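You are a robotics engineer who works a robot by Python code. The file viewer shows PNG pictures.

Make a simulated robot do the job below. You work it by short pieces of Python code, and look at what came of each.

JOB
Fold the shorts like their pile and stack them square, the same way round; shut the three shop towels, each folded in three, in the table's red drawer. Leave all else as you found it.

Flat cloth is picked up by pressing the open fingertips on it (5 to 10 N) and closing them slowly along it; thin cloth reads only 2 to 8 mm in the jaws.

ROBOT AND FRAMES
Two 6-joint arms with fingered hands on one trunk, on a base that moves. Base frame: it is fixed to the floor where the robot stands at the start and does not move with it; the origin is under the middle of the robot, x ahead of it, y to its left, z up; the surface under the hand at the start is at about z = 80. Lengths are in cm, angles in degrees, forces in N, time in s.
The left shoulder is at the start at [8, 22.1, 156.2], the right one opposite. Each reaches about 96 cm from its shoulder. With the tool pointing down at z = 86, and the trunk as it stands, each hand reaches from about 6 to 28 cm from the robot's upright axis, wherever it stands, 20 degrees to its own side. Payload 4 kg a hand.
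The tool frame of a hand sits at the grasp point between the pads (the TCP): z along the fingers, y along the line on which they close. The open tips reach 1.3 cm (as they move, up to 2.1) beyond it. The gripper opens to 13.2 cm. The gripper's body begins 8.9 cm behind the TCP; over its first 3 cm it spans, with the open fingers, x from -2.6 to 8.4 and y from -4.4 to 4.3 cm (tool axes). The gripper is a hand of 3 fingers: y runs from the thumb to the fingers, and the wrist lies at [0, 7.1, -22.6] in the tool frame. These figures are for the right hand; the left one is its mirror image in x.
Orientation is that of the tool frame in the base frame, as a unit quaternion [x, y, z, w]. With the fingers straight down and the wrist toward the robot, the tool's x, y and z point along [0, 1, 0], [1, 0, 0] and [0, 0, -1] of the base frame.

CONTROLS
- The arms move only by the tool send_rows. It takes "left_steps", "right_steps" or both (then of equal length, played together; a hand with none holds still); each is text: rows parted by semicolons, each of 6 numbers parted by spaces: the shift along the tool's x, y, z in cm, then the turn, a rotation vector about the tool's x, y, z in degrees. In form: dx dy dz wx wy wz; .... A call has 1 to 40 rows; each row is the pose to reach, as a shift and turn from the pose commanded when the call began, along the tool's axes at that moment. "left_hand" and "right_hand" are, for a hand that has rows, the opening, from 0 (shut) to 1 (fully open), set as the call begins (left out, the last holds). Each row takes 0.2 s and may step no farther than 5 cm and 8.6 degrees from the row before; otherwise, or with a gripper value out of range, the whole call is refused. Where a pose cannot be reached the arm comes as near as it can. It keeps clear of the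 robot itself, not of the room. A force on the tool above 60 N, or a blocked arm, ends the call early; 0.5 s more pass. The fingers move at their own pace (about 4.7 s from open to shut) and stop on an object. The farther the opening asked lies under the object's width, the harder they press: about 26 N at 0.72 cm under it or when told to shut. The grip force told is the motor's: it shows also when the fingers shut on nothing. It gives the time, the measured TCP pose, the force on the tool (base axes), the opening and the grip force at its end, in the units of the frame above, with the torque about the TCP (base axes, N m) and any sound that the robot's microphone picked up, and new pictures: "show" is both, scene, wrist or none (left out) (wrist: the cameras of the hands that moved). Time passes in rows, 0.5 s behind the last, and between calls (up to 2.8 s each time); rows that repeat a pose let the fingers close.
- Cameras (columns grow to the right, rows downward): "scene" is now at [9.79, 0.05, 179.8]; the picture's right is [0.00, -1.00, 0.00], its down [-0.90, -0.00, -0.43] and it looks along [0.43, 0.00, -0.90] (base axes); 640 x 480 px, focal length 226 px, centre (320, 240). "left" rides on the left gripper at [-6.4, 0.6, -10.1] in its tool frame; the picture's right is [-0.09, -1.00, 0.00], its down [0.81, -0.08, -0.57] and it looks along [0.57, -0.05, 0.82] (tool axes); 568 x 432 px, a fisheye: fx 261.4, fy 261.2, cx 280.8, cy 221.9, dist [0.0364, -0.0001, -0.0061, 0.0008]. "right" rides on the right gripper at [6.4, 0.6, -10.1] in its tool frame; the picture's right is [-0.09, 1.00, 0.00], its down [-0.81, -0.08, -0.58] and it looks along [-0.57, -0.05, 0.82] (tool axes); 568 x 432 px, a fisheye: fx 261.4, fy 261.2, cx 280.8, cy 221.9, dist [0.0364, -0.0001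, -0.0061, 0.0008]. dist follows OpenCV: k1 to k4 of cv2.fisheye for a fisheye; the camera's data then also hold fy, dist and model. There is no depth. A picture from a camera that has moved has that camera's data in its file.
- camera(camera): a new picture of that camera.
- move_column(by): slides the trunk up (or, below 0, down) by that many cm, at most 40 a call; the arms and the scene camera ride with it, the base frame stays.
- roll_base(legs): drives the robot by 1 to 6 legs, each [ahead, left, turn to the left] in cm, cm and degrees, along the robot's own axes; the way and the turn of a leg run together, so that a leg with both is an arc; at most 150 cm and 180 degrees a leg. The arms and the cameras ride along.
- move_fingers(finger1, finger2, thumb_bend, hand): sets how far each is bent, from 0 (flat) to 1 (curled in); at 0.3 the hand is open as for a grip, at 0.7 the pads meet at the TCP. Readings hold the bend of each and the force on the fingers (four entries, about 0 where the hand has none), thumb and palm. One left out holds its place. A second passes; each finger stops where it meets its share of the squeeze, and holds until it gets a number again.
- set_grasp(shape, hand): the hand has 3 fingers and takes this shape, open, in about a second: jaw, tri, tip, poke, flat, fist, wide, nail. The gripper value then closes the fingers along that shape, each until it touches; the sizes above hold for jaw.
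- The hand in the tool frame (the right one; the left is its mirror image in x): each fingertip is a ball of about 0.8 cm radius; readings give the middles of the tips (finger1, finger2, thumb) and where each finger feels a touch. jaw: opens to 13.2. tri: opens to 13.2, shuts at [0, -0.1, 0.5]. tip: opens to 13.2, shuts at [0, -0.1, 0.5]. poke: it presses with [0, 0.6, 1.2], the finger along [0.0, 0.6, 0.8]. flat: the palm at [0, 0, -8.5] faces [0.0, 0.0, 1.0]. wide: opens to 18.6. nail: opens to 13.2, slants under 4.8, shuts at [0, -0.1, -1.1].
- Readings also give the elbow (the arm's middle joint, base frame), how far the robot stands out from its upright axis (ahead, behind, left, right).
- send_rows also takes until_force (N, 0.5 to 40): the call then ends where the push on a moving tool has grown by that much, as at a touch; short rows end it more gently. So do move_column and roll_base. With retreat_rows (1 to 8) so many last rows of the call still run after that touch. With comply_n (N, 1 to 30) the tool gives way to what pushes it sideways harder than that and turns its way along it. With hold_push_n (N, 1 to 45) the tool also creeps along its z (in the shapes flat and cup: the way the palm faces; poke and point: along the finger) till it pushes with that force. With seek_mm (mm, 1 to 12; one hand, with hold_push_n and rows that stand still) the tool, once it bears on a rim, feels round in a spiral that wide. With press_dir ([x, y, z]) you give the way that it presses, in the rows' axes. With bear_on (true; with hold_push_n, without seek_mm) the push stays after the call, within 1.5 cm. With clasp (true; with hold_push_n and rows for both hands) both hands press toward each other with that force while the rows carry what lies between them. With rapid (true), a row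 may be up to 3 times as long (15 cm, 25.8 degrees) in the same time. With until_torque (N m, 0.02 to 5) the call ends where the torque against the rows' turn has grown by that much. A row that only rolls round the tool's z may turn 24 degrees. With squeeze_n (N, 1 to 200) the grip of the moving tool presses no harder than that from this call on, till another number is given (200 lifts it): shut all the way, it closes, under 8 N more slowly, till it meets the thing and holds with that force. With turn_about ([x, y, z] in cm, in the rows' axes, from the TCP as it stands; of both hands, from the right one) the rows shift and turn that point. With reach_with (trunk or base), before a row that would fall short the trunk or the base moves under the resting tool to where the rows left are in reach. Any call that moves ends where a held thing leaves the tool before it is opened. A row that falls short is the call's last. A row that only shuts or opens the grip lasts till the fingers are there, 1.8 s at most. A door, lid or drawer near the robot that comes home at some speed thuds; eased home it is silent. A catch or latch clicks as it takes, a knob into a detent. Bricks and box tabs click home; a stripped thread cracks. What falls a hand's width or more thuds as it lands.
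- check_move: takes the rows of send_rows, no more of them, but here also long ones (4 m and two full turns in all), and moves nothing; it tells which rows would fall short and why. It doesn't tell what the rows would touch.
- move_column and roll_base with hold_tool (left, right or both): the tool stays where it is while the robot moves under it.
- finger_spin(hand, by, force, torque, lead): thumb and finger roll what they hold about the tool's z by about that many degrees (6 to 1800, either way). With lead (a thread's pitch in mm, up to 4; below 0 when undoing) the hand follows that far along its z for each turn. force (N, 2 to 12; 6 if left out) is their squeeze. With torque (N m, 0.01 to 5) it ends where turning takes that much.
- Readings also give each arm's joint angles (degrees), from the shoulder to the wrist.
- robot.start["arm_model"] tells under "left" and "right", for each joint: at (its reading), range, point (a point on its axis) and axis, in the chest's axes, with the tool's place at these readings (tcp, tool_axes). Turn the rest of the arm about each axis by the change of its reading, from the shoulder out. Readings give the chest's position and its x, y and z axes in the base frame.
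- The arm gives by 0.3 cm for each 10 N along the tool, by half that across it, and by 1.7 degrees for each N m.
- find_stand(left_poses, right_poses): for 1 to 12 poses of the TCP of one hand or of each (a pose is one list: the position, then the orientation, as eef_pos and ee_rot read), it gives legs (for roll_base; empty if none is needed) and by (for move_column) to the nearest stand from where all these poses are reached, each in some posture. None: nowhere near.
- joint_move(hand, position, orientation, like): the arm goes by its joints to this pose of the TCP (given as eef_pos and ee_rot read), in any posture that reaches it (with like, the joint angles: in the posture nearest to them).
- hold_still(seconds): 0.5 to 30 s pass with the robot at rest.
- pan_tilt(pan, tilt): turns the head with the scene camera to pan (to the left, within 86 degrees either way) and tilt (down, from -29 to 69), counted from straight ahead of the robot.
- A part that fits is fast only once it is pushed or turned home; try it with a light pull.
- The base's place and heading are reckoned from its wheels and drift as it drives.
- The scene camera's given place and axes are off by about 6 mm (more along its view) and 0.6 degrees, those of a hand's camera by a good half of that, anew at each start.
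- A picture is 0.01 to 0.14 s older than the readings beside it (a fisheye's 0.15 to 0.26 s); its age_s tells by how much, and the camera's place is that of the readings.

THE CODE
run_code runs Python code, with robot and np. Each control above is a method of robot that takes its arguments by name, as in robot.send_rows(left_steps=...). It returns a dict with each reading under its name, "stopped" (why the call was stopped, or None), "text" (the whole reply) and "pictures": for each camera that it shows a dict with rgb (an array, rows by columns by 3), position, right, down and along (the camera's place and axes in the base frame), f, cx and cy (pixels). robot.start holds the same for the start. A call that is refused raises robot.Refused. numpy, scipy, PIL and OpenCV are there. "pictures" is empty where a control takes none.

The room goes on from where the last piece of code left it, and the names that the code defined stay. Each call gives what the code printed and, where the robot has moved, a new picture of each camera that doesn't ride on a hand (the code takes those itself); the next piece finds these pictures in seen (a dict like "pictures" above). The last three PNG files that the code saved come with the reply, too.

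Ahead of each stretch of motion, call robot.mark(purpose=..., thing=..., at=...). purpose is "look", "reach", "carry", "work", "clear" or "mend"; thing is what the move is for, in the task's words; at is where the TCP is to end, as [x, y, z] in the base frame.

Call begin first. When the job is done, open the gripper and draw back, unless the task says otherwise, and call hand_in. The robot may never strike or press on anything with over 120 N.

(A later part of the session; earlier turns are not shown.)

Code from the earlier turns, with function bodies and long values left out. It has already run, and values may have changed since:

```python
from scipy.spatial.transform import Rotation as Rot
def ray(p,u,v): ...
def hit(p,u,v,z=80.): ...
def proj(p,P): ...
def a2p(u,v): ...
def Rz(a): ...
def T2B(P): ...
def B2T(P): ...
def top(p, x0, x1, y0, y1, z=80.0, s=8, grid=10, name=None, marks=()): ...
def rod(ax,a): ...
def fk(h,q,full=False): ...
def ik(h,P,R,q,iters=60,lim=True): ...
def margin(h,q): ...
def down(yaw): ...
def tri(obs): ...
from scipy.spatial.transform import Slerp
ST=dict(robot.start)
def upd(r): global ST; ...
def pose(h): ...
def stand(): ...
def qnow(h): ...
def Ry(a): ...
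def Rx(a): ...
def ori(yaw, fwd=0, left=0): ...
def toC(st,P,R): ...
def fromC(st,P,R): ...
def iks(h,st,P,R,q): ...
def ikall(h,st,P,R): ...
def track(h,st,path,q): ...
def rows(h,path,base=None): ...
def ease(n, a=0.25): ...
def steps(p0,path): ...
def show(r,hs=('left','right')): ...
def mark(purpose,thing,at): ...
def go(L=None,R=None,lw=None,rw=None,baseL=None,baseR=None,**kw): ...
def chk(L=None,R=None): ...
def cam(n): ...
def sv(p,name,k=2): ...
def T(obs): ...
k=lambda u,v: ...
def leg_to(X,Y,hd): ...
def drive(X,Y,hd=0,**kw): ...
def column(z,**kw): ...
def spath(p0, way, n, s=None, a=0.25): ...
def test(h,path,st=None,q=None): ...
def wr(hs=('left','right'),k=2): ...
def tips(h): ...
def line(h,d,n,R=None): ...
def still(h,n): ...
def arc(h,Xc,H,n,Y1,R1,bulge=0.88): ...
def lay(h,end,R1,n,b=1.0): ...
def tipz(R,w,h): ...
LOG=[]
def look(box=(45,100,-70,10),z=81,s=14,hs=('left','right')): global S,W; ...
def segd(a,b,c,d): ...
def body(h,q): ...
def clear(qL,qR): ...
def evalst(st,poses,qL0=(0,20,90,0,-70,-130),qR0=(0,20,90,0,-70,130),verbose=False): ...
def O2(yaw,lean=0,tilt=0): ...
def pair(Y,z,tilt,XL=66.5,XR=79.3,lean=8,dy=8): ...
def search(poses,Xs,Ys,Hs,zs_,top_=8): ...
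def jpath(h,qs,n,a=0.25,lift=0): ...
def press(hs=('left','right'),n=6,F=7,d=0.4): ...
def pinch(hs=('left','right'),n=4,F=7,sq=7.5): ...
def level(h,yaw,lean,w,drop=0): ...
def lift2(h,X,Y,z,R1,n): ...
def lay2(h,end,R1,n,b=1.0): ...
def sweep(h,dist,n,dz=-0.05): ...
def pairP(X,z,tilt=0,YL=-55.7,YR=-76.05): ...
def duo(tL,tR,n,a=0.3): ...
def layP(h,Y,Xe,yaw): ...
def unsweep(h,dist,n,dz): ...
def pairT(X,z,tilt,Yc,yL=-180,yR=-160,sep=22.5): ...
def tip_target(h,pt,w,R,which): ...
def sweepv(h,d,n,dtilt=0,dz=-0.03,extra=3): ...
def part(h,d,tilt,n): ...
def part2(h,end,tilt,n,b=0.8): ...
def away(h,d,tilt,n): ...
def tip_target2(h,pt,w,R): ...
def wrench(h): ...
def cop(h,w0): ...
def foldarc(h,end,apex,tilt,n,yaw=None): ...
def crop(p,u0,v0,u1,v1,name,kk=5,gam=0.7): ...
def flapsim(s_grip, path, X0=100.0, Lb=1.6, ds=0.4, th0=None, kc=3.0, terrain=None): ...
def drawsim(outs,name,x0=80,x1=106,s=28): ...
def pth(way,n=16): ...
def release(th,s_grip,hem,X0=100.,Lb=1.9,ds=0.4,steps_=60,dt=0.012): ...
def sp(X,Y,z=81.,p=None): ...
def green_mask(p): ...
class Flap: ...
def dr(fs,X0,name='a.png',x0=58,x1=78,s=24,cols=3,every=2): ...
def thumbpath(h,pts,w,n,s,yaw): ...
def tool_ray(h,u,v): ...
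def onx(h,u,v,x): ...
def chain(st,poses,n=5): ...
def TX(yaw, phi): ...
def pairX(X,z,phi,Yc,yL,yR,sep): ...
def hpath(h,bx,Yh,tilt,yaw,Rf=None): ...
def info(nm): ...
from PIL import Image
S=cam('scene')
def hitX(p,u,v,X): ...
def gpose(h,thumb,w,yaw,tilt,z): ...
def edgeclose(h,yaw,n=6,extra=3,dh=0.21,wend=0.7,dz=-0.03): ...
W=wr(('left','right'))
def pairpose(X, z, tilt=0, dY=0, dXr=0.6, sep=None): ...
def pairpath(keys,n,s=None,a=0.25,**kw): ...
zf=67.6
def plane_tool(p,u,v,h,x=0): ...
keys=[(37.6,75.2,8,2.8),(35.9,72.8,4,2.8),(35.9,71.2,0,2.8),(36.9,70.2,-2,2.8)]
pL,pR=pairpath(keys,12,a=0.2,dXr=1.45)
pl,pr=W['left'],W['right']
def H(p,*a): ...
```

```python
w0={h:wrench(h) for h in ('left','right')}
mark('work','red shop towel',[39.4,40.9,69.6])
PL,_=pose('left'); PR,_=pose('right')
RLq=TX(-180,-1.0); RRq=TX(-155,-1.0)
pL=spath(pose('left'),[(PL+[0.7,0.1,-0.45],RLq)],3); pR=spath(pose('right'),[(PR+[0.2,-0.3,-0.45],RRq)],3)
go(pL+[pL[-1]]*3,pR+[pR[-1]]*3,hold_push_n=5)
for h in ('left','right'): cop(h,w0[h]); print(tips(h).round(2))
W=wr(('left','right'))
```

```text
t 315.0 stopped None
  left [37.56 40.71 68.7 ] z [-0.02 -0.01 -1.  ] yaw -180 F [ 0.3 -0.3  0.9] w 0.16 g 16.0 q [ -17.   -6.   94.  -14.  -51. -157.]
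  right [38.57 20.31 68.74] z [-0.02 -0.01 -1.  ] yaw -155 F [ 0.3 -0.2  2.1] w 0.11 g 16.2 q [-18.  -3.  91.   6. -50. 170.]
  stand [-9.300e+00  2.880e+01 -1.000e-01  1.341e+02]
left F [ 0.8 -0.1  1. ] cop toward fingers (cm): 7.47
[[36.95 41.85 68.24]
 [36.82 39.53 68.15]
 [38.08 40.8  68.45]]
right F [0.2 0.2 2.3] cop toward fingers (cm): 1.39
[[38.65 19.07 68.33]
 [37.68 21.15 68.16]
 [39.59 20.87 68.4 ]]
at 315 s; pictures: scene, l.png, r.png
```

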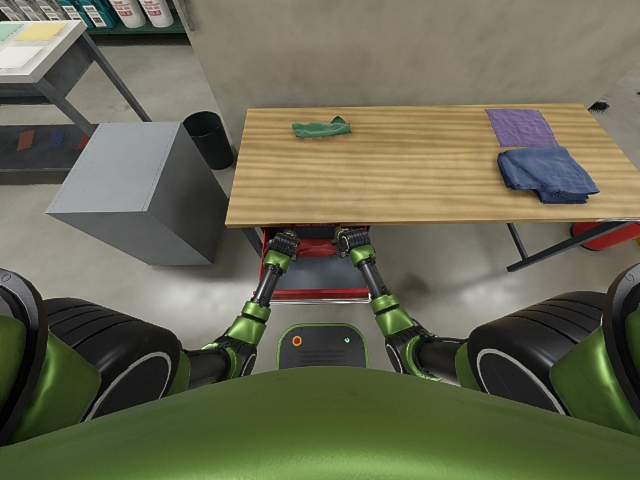

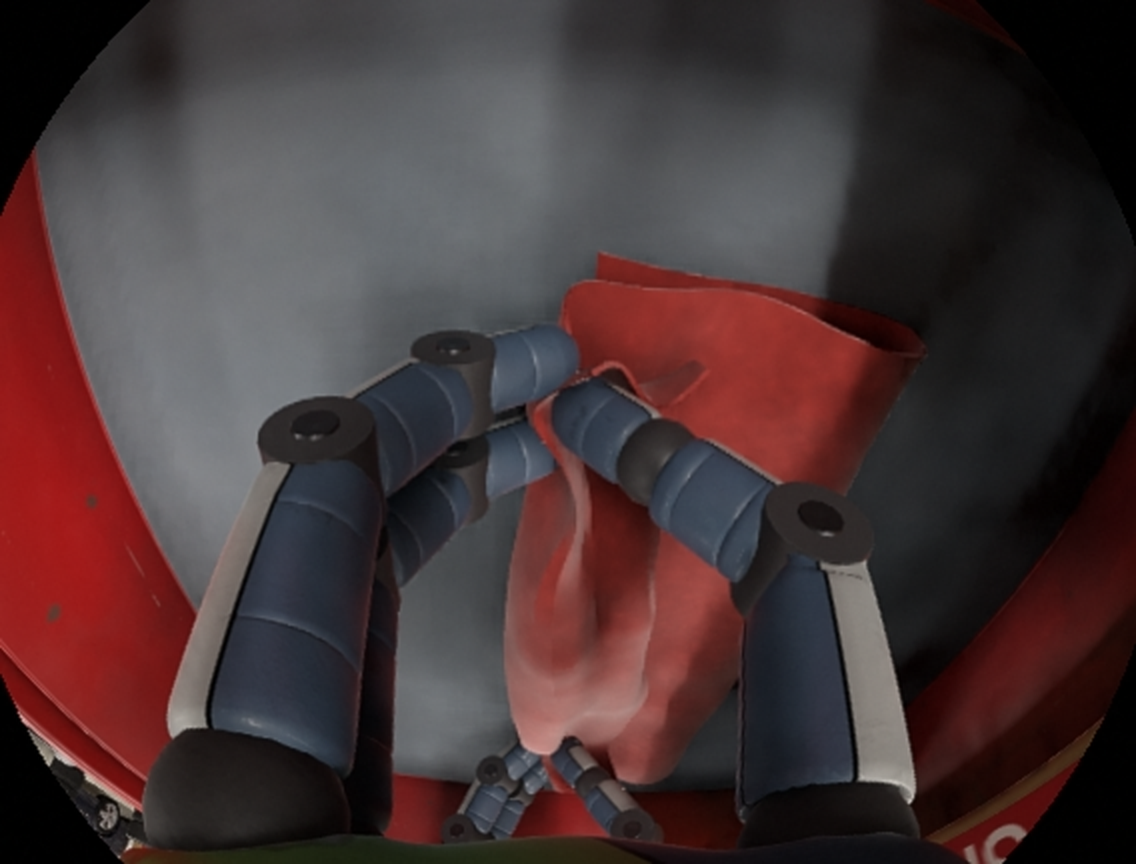

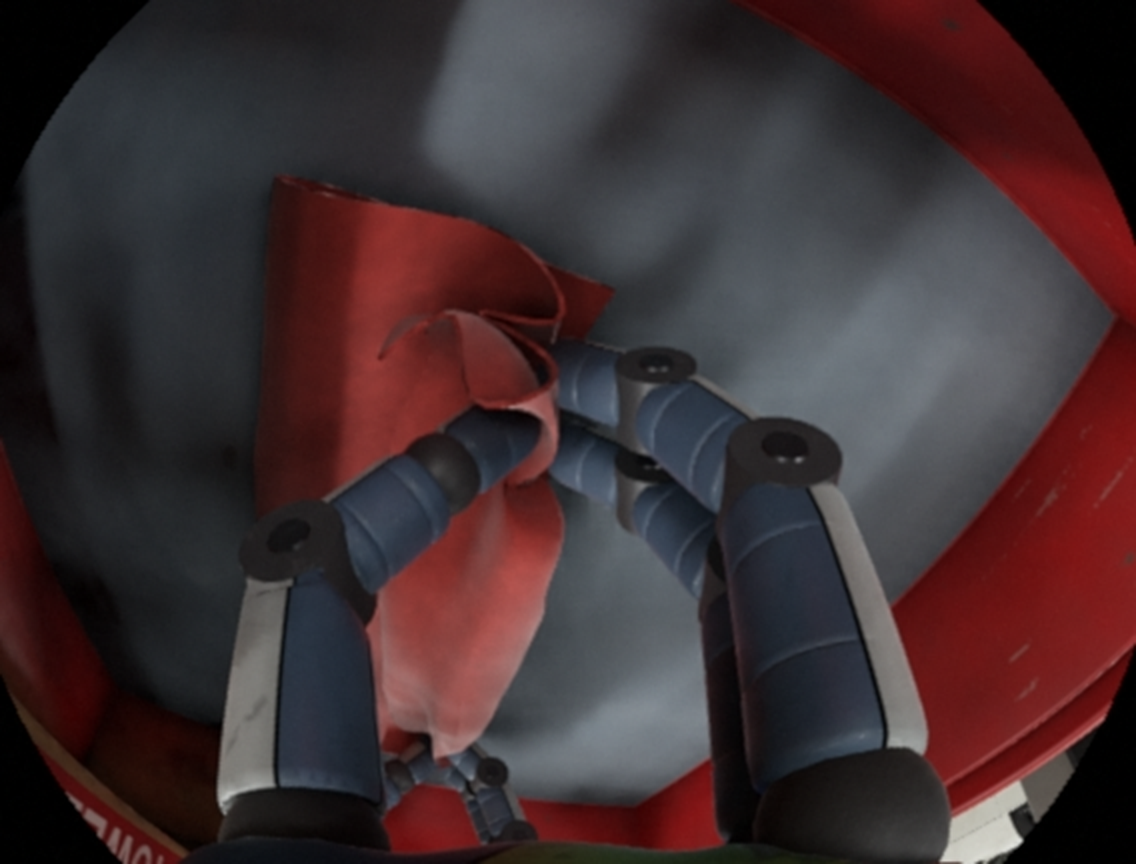

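```python
def marksnap():
    pl,pr=W['left'],W['right']
    top(pl,32,52,30,48,z=68,s=40,grid=2,name='l.png'); top(pr,32,52,12,30,z=68,s=40,grid=2,name='r.png')
pl,pr=W['left'],W['right']
print('L hem,far,tophem',H(pl,(599,253,67.5),(926,350,68.2),(703,362,69)))
print('R hem,far,tophem',H(pr,(614,289,67.5),(275,178,68.1),(381,360,69)))
PL,RL_=pose('left'); PR,RR_=pose('right')
pL=[(PL+[1.0*min(1,i/4),0,-0.1],RL_) for i in range(1,6)]; pR=[(PR+np.array([1.0,-0.1,0])*min(1,i/4)+[0,0,-0.05],RR_) for i in range(1,6)]
go(pL,pR,lw=2.1,rw=2.1,hold_push_n=3.5)
for h in ('left','right'): cop(h,w0[h]); print(tips(h).round(2))
W=wr(('left','right'))
```

```text
L hem,far,tophem [(37.9, 44.4, 67.5), (46.4, 43.6, 68.2), (40.3, 42.8, 69.0)]
R hem,far,tophem [(38.4, 17.4, 67.5), (46.2, 16.9, 68.1), (42.8, 20.0, 69.0)]
t 316.6 stopped None
  left [38.56 40.79 68.43] z [-0.02 -0.01 -1.  ] yaw -180 F [-0.3 -0.   0.8] w 2.0 g 8.7 q [ -17.   -5.   92.  -14.  -51. -158.]
  right [39.54 20.17 68.71] z [-0.01 -0.01 -1.  ] yaw -155 F [-1.2 -0.1  4.4] w 2.34 g 0.0 q [-17.  -2.  90.   7. -49. 169.]
  stand [-9.300e+00  2.880e+01 -1.000e-01  1.341e+02]
left F [0.2 0.2 0.9] cop toward fingers (cm): 5.61
[[37.01 41.98 68.02]
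 [37.19 39.71 68.07]
 [40.03 40.74 68.23]]
right F [-1.3  0.3  4.6] cop toward fingers (cm): -2.92
[[38.24 18.32 68.29]
 [37.37 20.4  68.27]
 [41.39 21.03 68.29]]
at 317 s; pictures: scene, l.png, r.png
```

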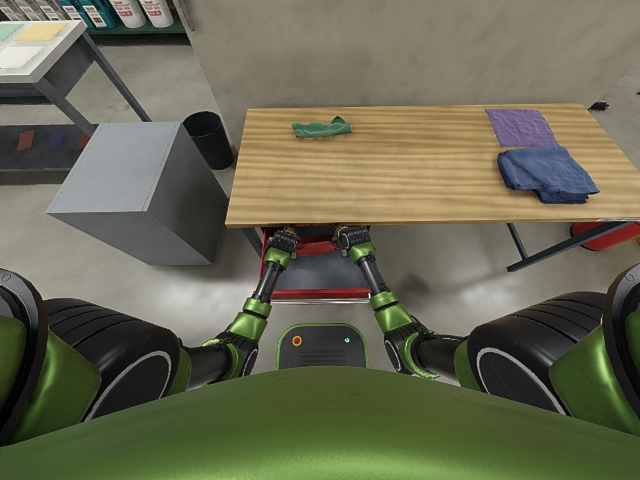

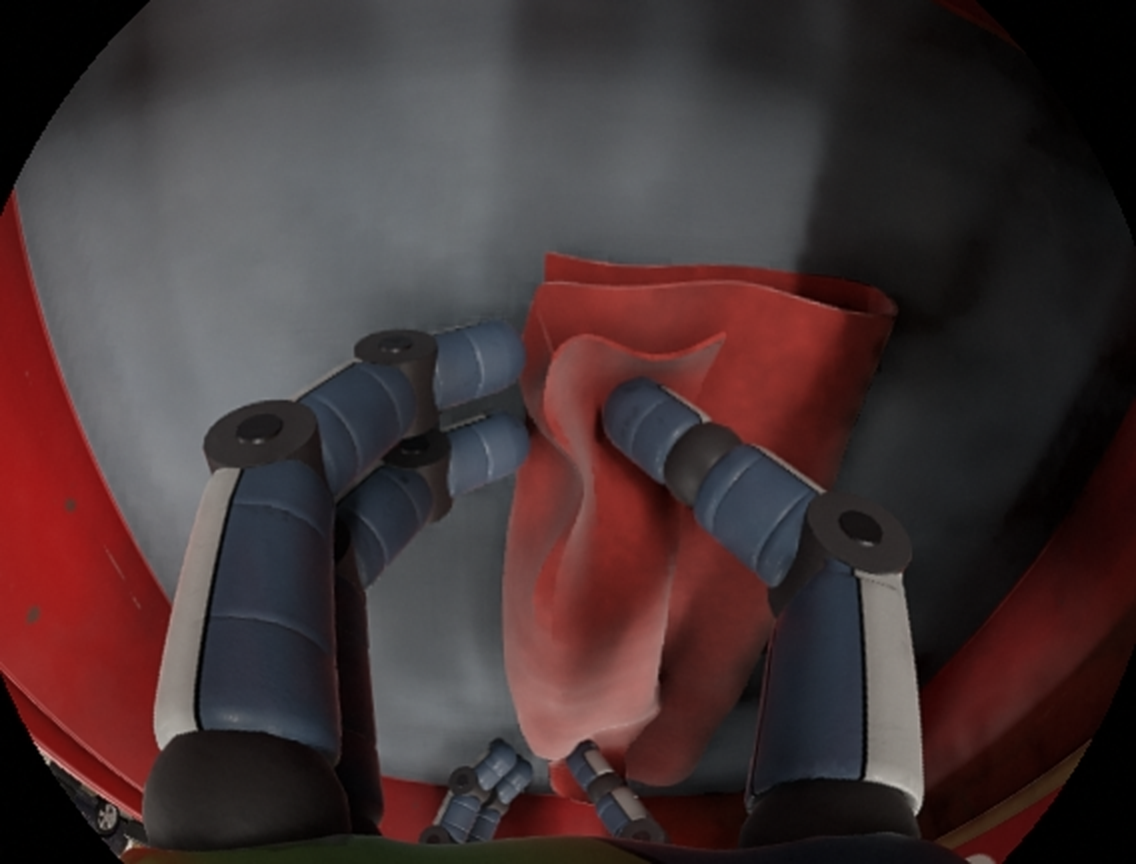

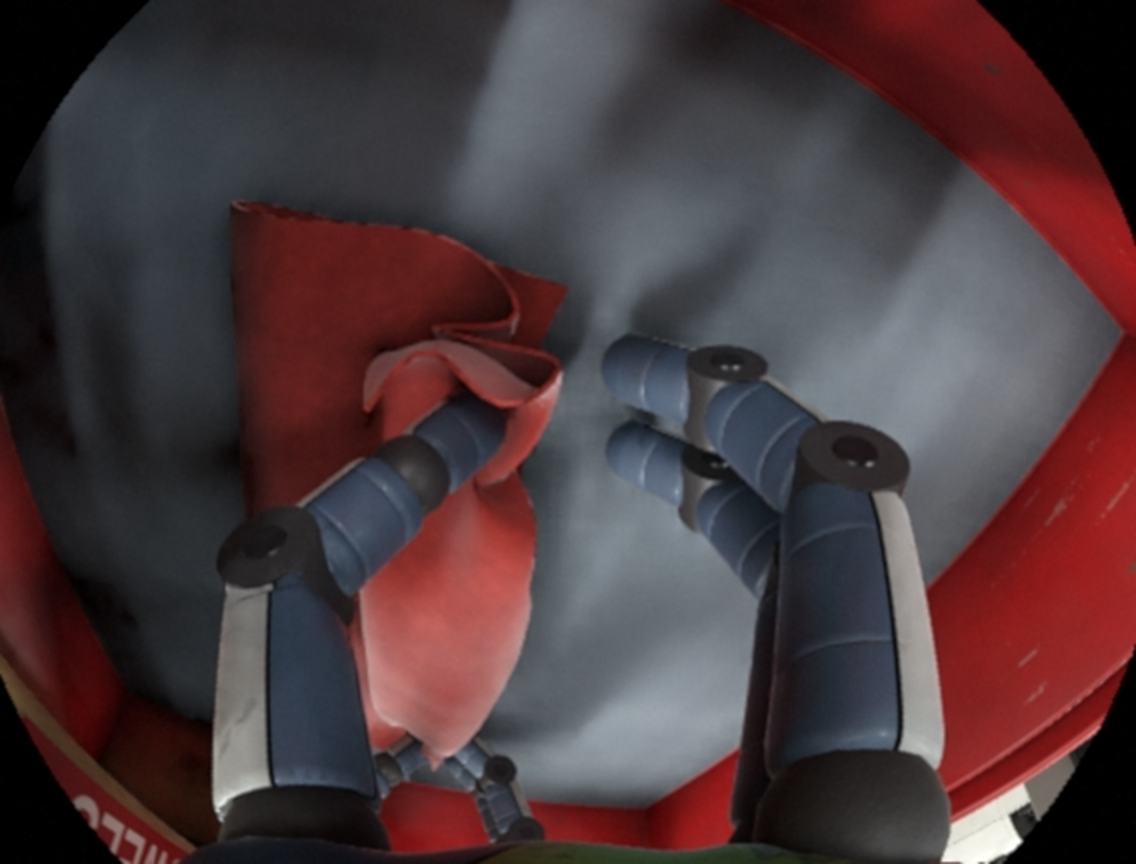

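```python
pl,pr=W['left'],W['right']
print('L hem,far,tophem,bend',H(pl,(546,253,67.4),(897,310,68.1),(724,333,69),(525,340,68),(510,520,68.3)))
print('R hem,far,tophem',H(pr,(568,287,67.4),(233,204,68.0),(366,410,69),(518,310,68.5),(433,332,68.5),(562,368,69.5)))
print('top hem',H(pl,(677,550,68.5),(660,700,69)),'belly mid',H(pr,(533,560,69),(520,670,69)))
marksnap()
crop(pr,300,220,700,560,'a.png',kk=6,gam=0.6)
```

```text
L hem,far,tophem,bend [(37.8, 44.4, 67.4), (45.9, 44.6, 68.1), (41.5, 43.7, 69.0), (37.5, 42.6, 68.0), (37.4, 37.5, 68.3)]
R hem,far,tophem [(40.3, 17.6, 67.4), (48.2, 17.6, 68.0), (43.9, 21.2, 69.0), (41.3, 18.0, 68.5), (42.9, 19.1, 68.5), (40.2, 18.6, 69.5)]
top hem [(42.1, 37.0, 68.5), (43.5, 29.0, 69.0)] belly mid [(38.8, 24.6, 69.0), (37.5, 30.4, 69.0)]
at 317 s; pictures: l.png, r.png, a.png
```

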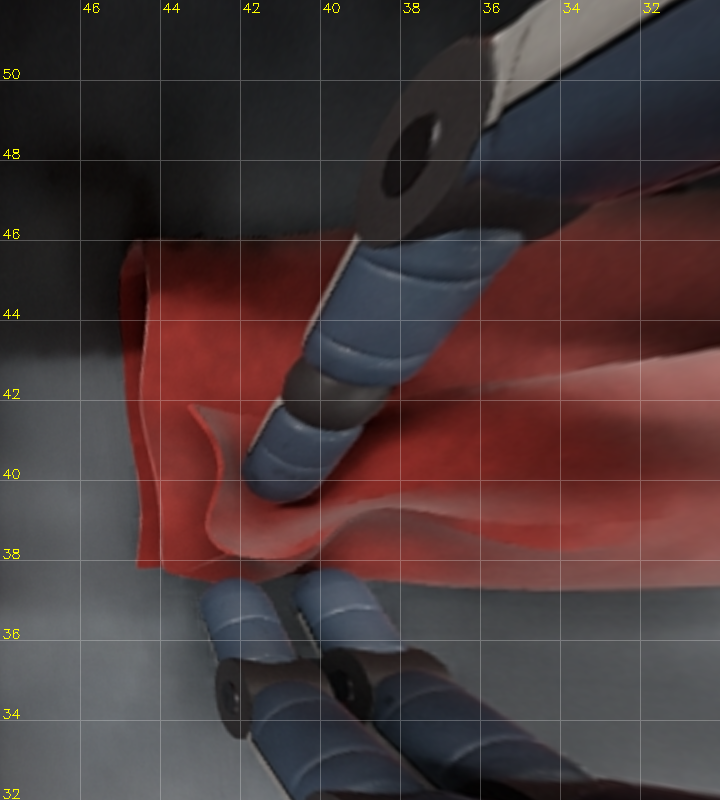

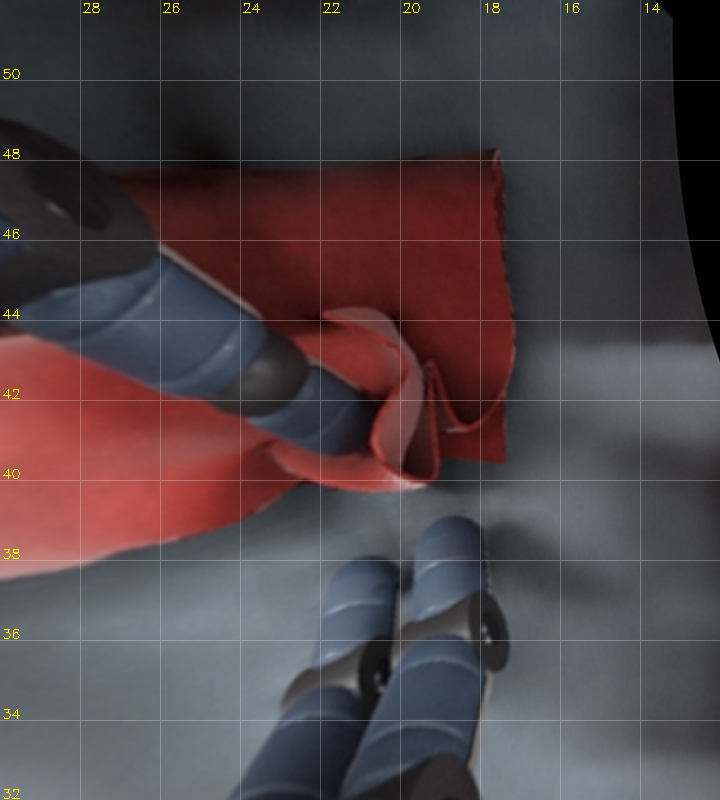

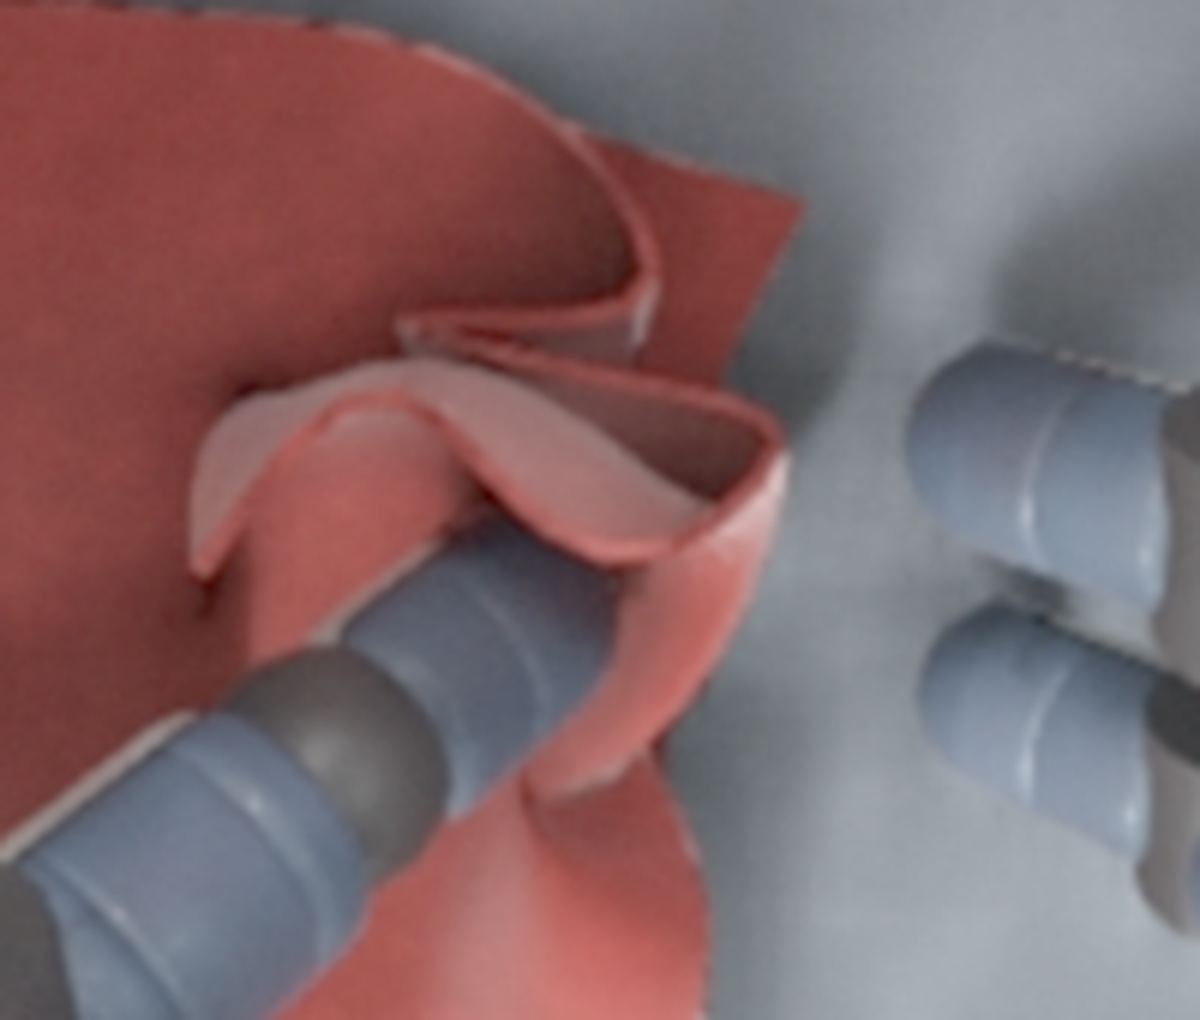

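```python
mark('mend','red shop towel',[37.0,19.6,68.7])
go(R=line('right',[-2.7,-0.5,0],6))
W=wr(('left','right')); pl,pr=W['left'],W['right']
for h in ('left','right'): print(tips(h).round(2))
marksnap()
crop(pr,200,140,700,760,'a.png',kk=3,gam=0.6)
```

```text
t 319.1 stopped None
  right [36.83 19.66 68.67] z [-0.02 -0.01 -1.  ] yaw -155 F [1.8 0.6 2.6] w 2.11 g 0.1 q [-17.  -6.  94.   6. -49. 170.]
  stand [-9.300e+00  2.880e+01 -1.000e-01  1.341e+02]
[[37.18 41.96 68.02]
 [37.36 39.49 68.05]
 [40.02 40.79 68.13]]
[[35.53 17.81 68.25]
 [34.66 19.89 68.24]
 [38.62 20.42 68.23]]
at 319 s; pictures: scene, l.png, r.png, a.png
```

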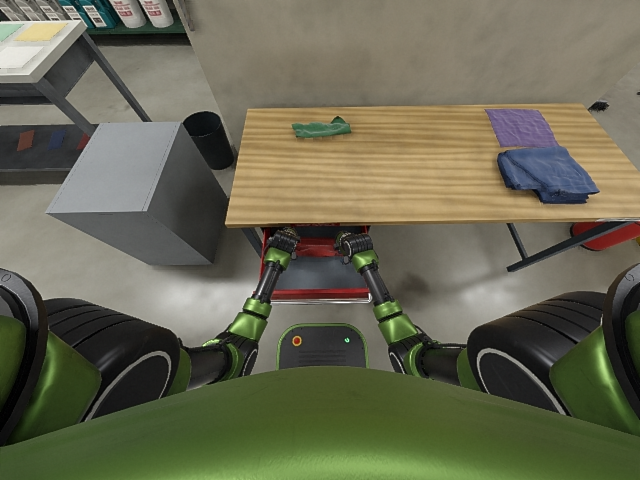

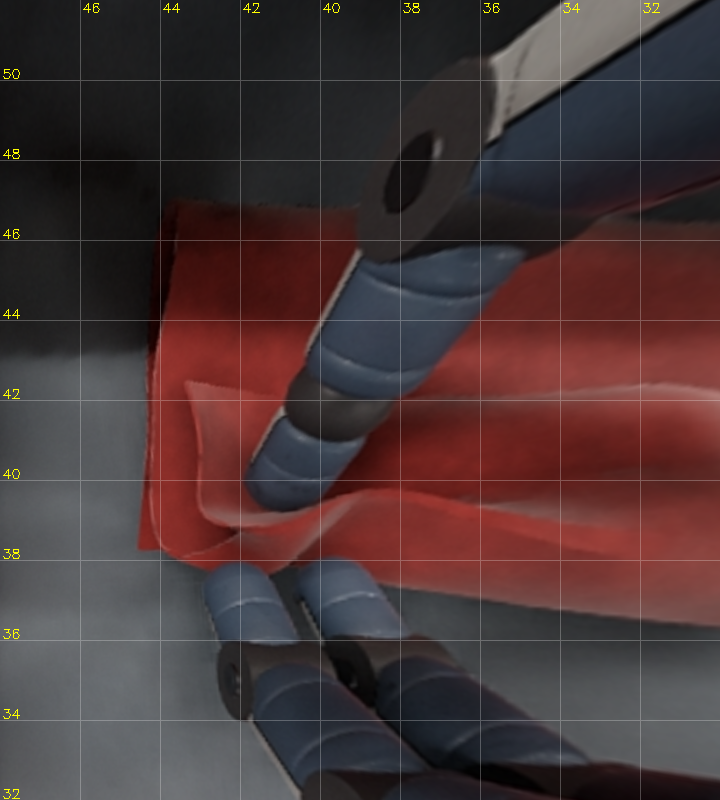

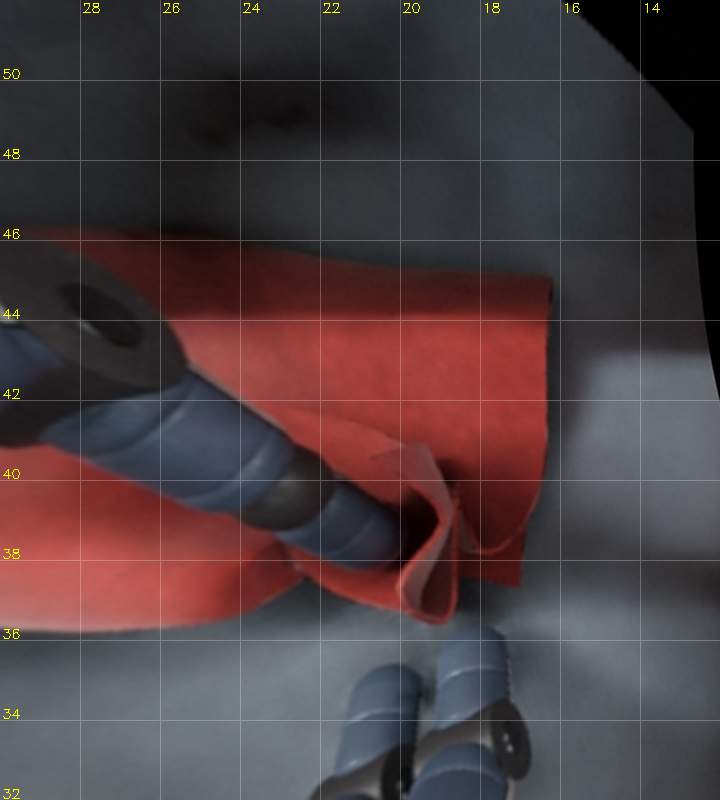

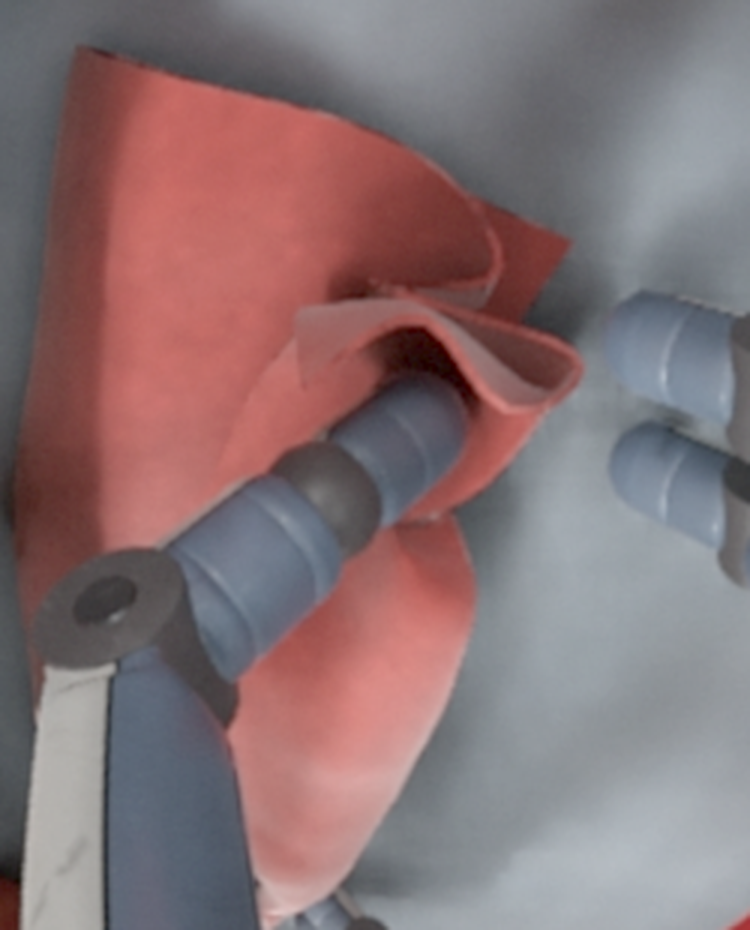

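```python
print(wrench('left')[0].round(1),pose('left')[0].round(2),ST['left_gripper_width'])
PL,RL_=pose('left'); PR,RR_=pose('right')
pL=[(PL+np.array([1.7,0.1,0])*min(1,i/6)+[0,0,0.1],RL_) for i in range(1,8)]
pR=[(PR+np.array([2.0,-0.9,0])*min(1,i/6)+[0,0,0.25-0.25*min(1,max(0,i-3)/3)],RR_) for i in range(1,8)]
mark('work','red shop towel',pL[-1][0])
go(pL,pR,lw=5.0,rw=5.4)
W=wr(('left','right')); pl,pr=W['left'],W['right']
for h in ('left','right'): print(tips(h).round(2))
top(pl,32,52,30,48,z=68,s=28,grid=2,name='a.png')
```

```text
[-0.6 -0.6  1.8] [38.55 40.77 68.52] 1.33
t 321.2 stopped None
  left [40.28 40.85 68.6 ] z [-0.02 -0.01 -1.  ] yaw -180 F [ 0.2 -0.6  1.6] w 4.91 g 0.1 q [ -16.   -2.   90.  -13.  -50. -159.]
  right [38.84 18.79 68.64] z [-0.02 -0.01 -1.  ] yaw -155 F [0.3 0.3 0.4] w 5.39 g 0.1 q [-15.  -4.  92.   8. -50. 167.]
  stand [-9.300e+00  2.880e+01 -1.000e-01  1.341e+02]
[[37.   42.05 68.15]
 [36.91 39.62 68.1 ]
 [43.6  40.87 68.18]]
[[36.2  16.26 68.2 ]
 [35.13 18.37 68.22]
 [42.05 20.32 68.22]]
at 321 s; pictures: scene, l.png, r.png, a.png
```

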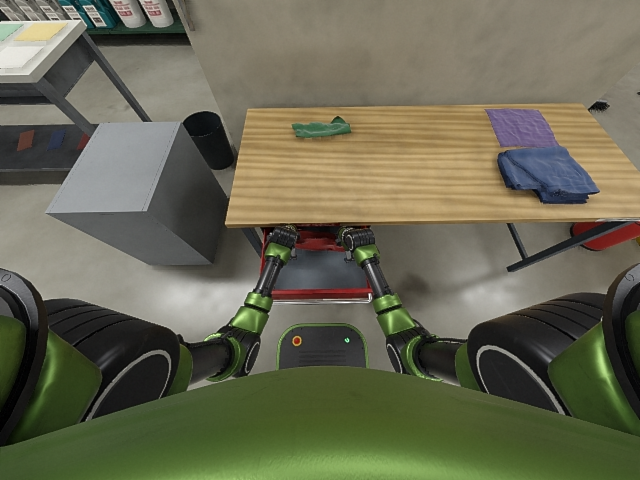

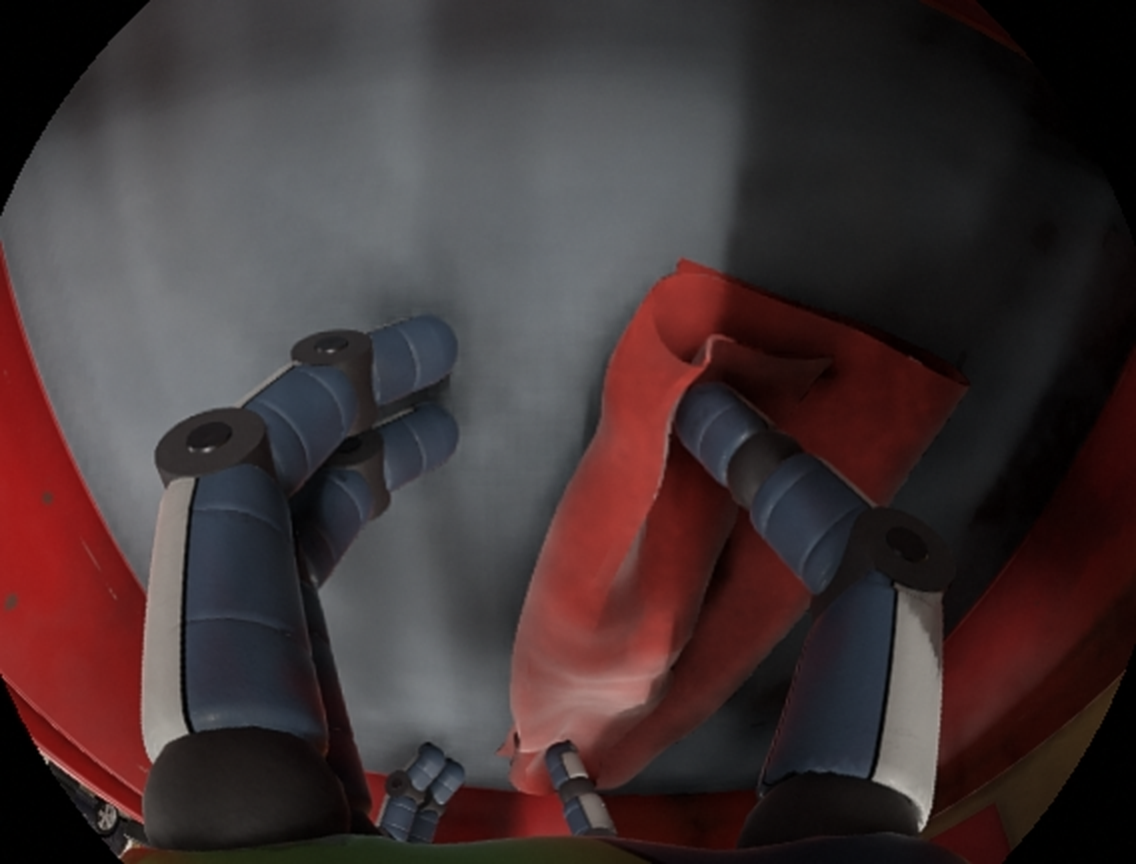

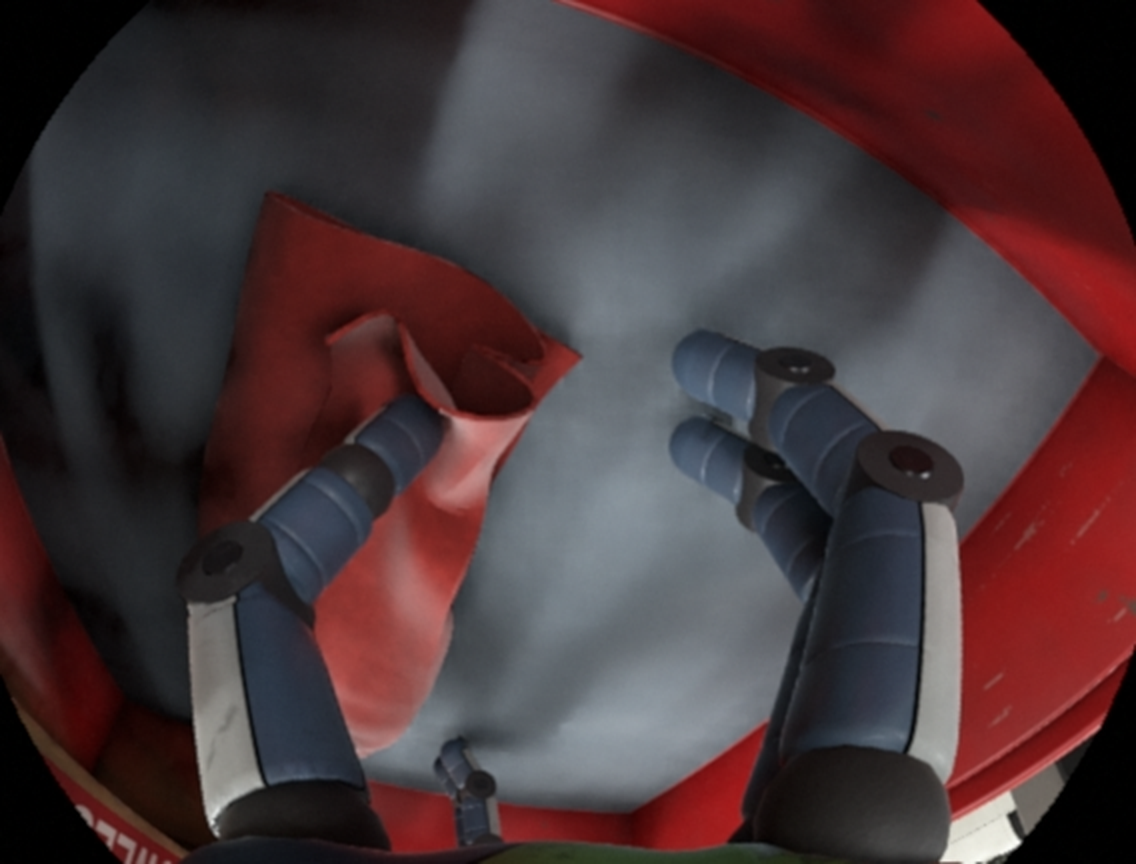

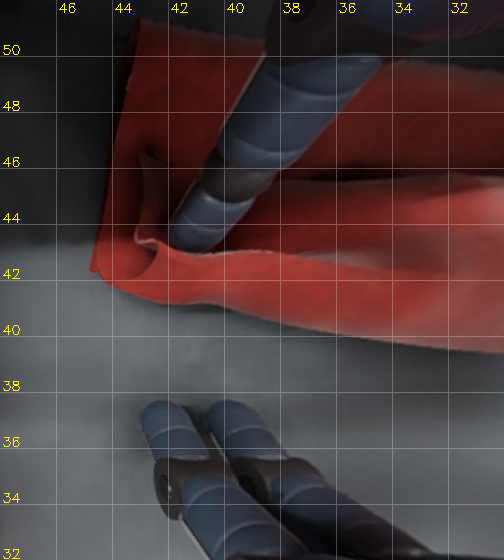

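```python
print('L',H(pl,(682,260,67.1),(970,383,67.8),(831,360,68.3),(600,430,67.8)))
print('R',H(pr,(582,357,67.1),(270,192,67.8),(326,340,68.5),(487,510,67.8),(452,620,68)))
def thumbdrag(h,d,w1,n,dz=0,R1=None):
    P0,R0=pose(h); w=ST[h+'_gripper_width']; th0=P0+tipz(R0,w,h)[2]; out=[]
    R1=R0 if R1 is None else R1; sl=Slerp([0,1],Rot.from_matrix([R0,R1]))
    for i,s in enumerate(ease(n,0.2)):
        s=min(s,1); wi=w+np.sign(w1-w)*min(abs(w1-w),0.56*(i+1)); R=sl(s).as_matrix()
        out.append((th0+np.array(d,float)*s-tipz(R,wi,h)[2]+[0,0,dz],R))
    return out
mark('mend','red shop towel',[37,40.9,68.5])
pL=thumbdrag('left',[-5.2,0,0],1.2,9,dz=-0.05); pR=thumbdrag('right',[-3.0,-0.2,0],1.2,9,dz=-0.15)
go(pL,pR,lw=1.3,rw=1.3,hold_push_n=3.5)
W=wr(('left','right')); pl,pr=W['left'],W['right']
for h in ('left','right'): print(tips(h).round(2))
top(pl,32,50,30,48,z=68,s=30,grid=2,name='a.png');a=np.array(Image.open('a.png')); top(pr,32,50,12,30,z=68,s=30,grid=2,name='a.png'); b=np.array(Image.open('a.png')); Image.fromarray(np.hstack([a,b])).save('a.png')
```

```text
L [(42.6, 44.6, 67.1), (51.5, 43.0, 67.8), (46.4, 43.1, 68.3), (41.2, 40.2, 67.8)]
R [(38.6, 17.8, 67.1), (46.6, 15.8, 67.8), (44.5, 18.6, 68.5), (39.6, 22.8, 67.8), (39.5, 28.1, 68.0)]
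t 323.3 stopped None
  left [37.06 40.83 68.38] z [-0.02 -0.   -1.  ] yaw -180 F [0.5 0.3 3.7] w 0.77 g 0.7 q [ -17.   -7.   94.  -14.  -50. -157.]
  right [37.77 19.46 68.38] z [-0.02 -0.01 -1.  ] yaw -155 F [ 0.7 -0.4  4.2] w 0.93 g 1.9 q [-17.  -5.  92.   7. -49. 169.]
  stand [-9.400e+00  2.880e+01 -1.000e-01  1.341e+02]
[[35.93 42.03 67.92]
 [36.06 39.65 67.91]
 [37.96 40.89 68.07]]
[[37.3  17.87 67.93]
 [36.42 20.19 68.02]
 [38.72 19.87 68.15]]
at 323 s; pictures: scene, l.png, r.png, a.png
```

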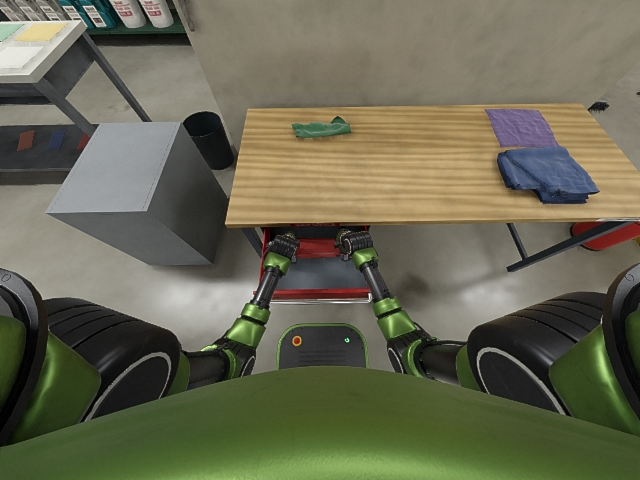

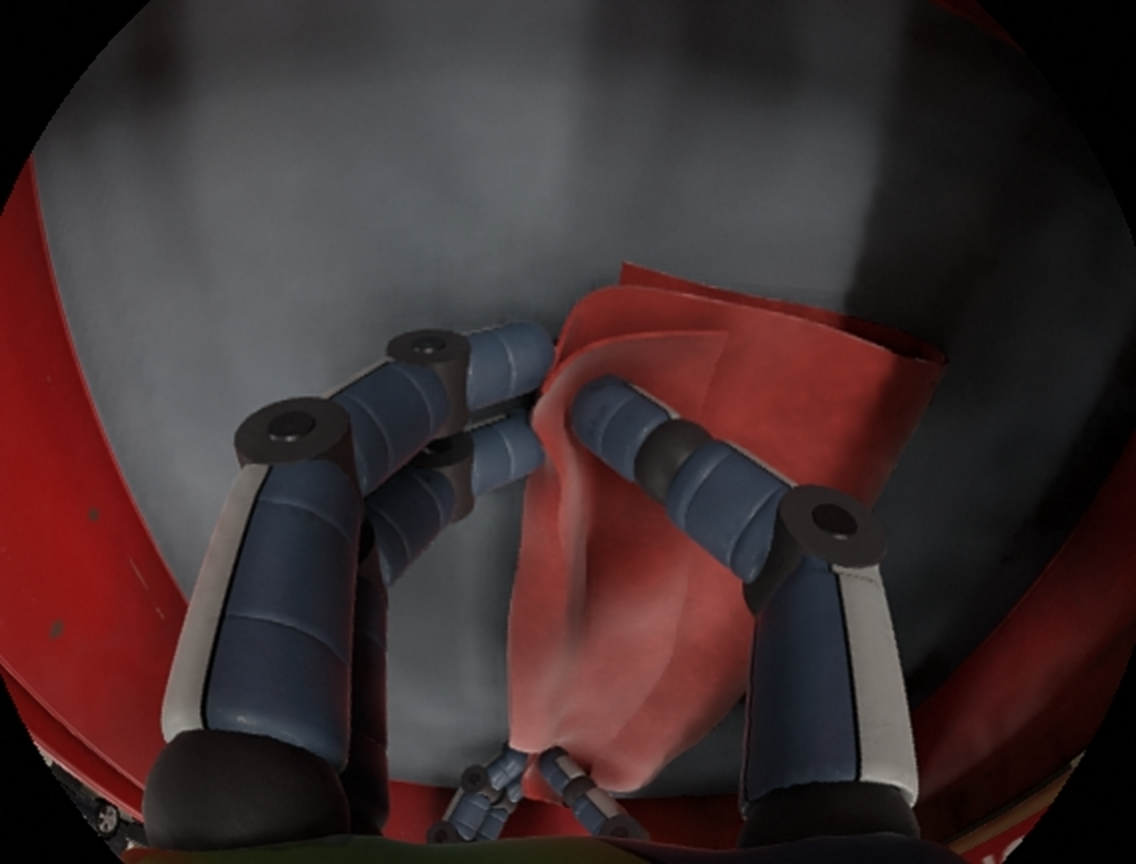

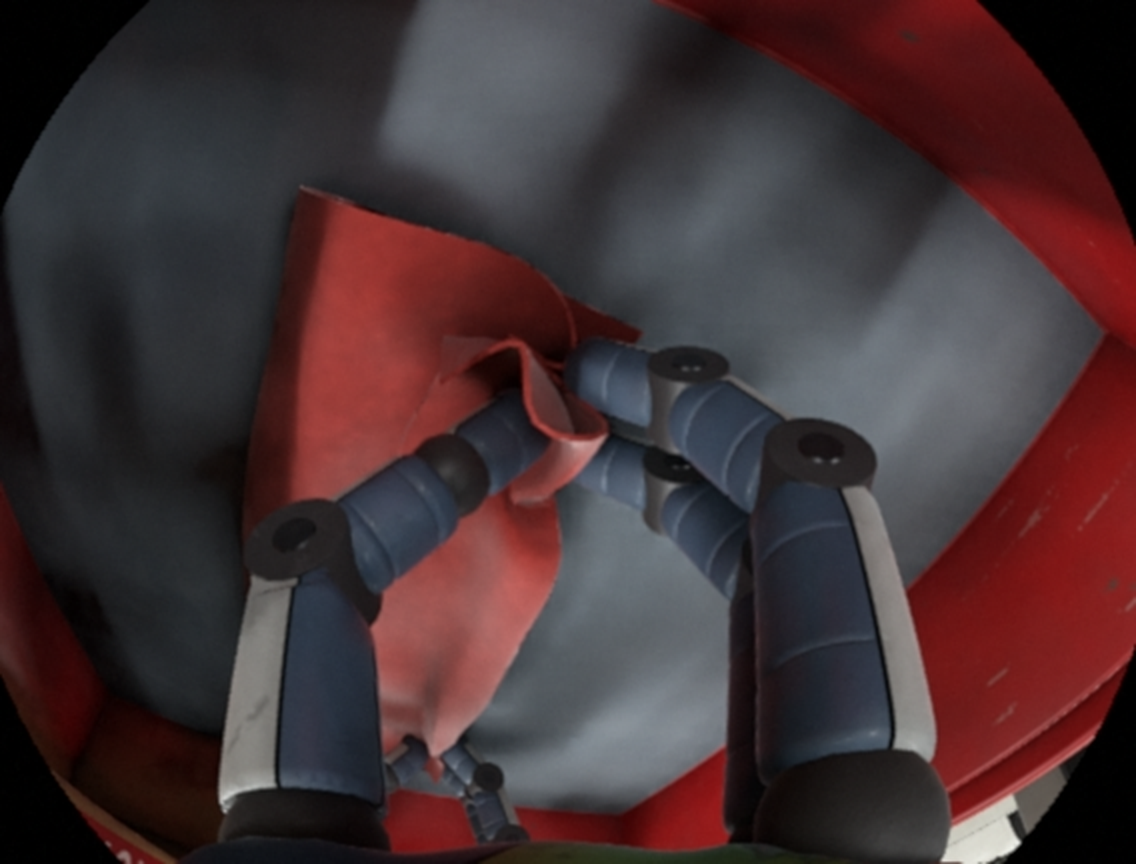

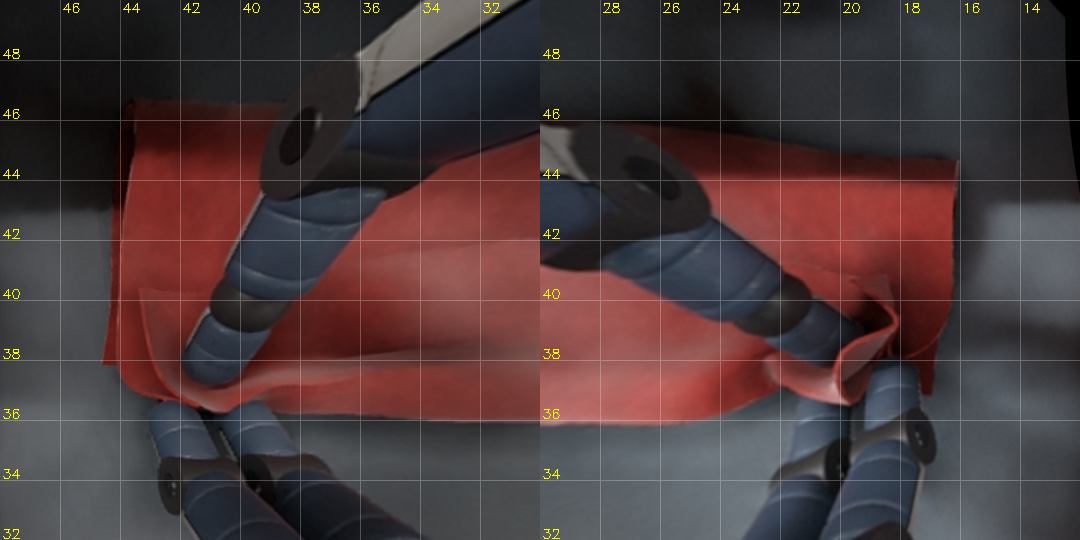

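```python
PL,RL_=pose('left'); PR,RR_=pose('right')
pL=spath(pose('left'),[(PL+[0.1,0,1.2],RL_),(PL+[0.9,0,3.0],TX(-180,-6))],5); pR=spath(pose('right'),[(PR+[0.1,0.05,1.2],RR_),(PR+[0.6,0.8,3.2],TX(-153,-6))],5)
go(pL,pR,lw=1.7,rw=1.8)
look(box=(28,54,10,50),z=68,s=24)
pl,pr=W['left'],W['right']
top(pl,32,50,28,46,z=68,s=30,grid=2,name='a.png');a=np.array(Image.open('a.png')); top(pr,32,50,14,32,z=68,s=30,grid=2,name='a.png'); b=np.array(Image.open('a.png')); Image.fromarray(np.hstack([a,b])).save('a.png')
```

```text
t 324.9 stopped None
  left [37.87 40.85 71.18] z [-0.11  0.   -0.99] yaw 180 F [-0.4  0.2  0.3] w 1.73 g 0.2 q [ -16.   -3.   96.  -10.  -60. -161.]
  right [38.3  20.21 71.36] z [-0.09 -0.04 -0.99] yaw -153 F [ 0.2 -0.6 -1. ] w 1.78 g 0.1 q [-18.  -1.  95.   6. -59. 170.]
  stand [-9.200e+00  2.890e+01 -1.000e-01  1.341e+02]
LOG 69
at 325 s; pictures: scene, l.png, r.png, a.png
```

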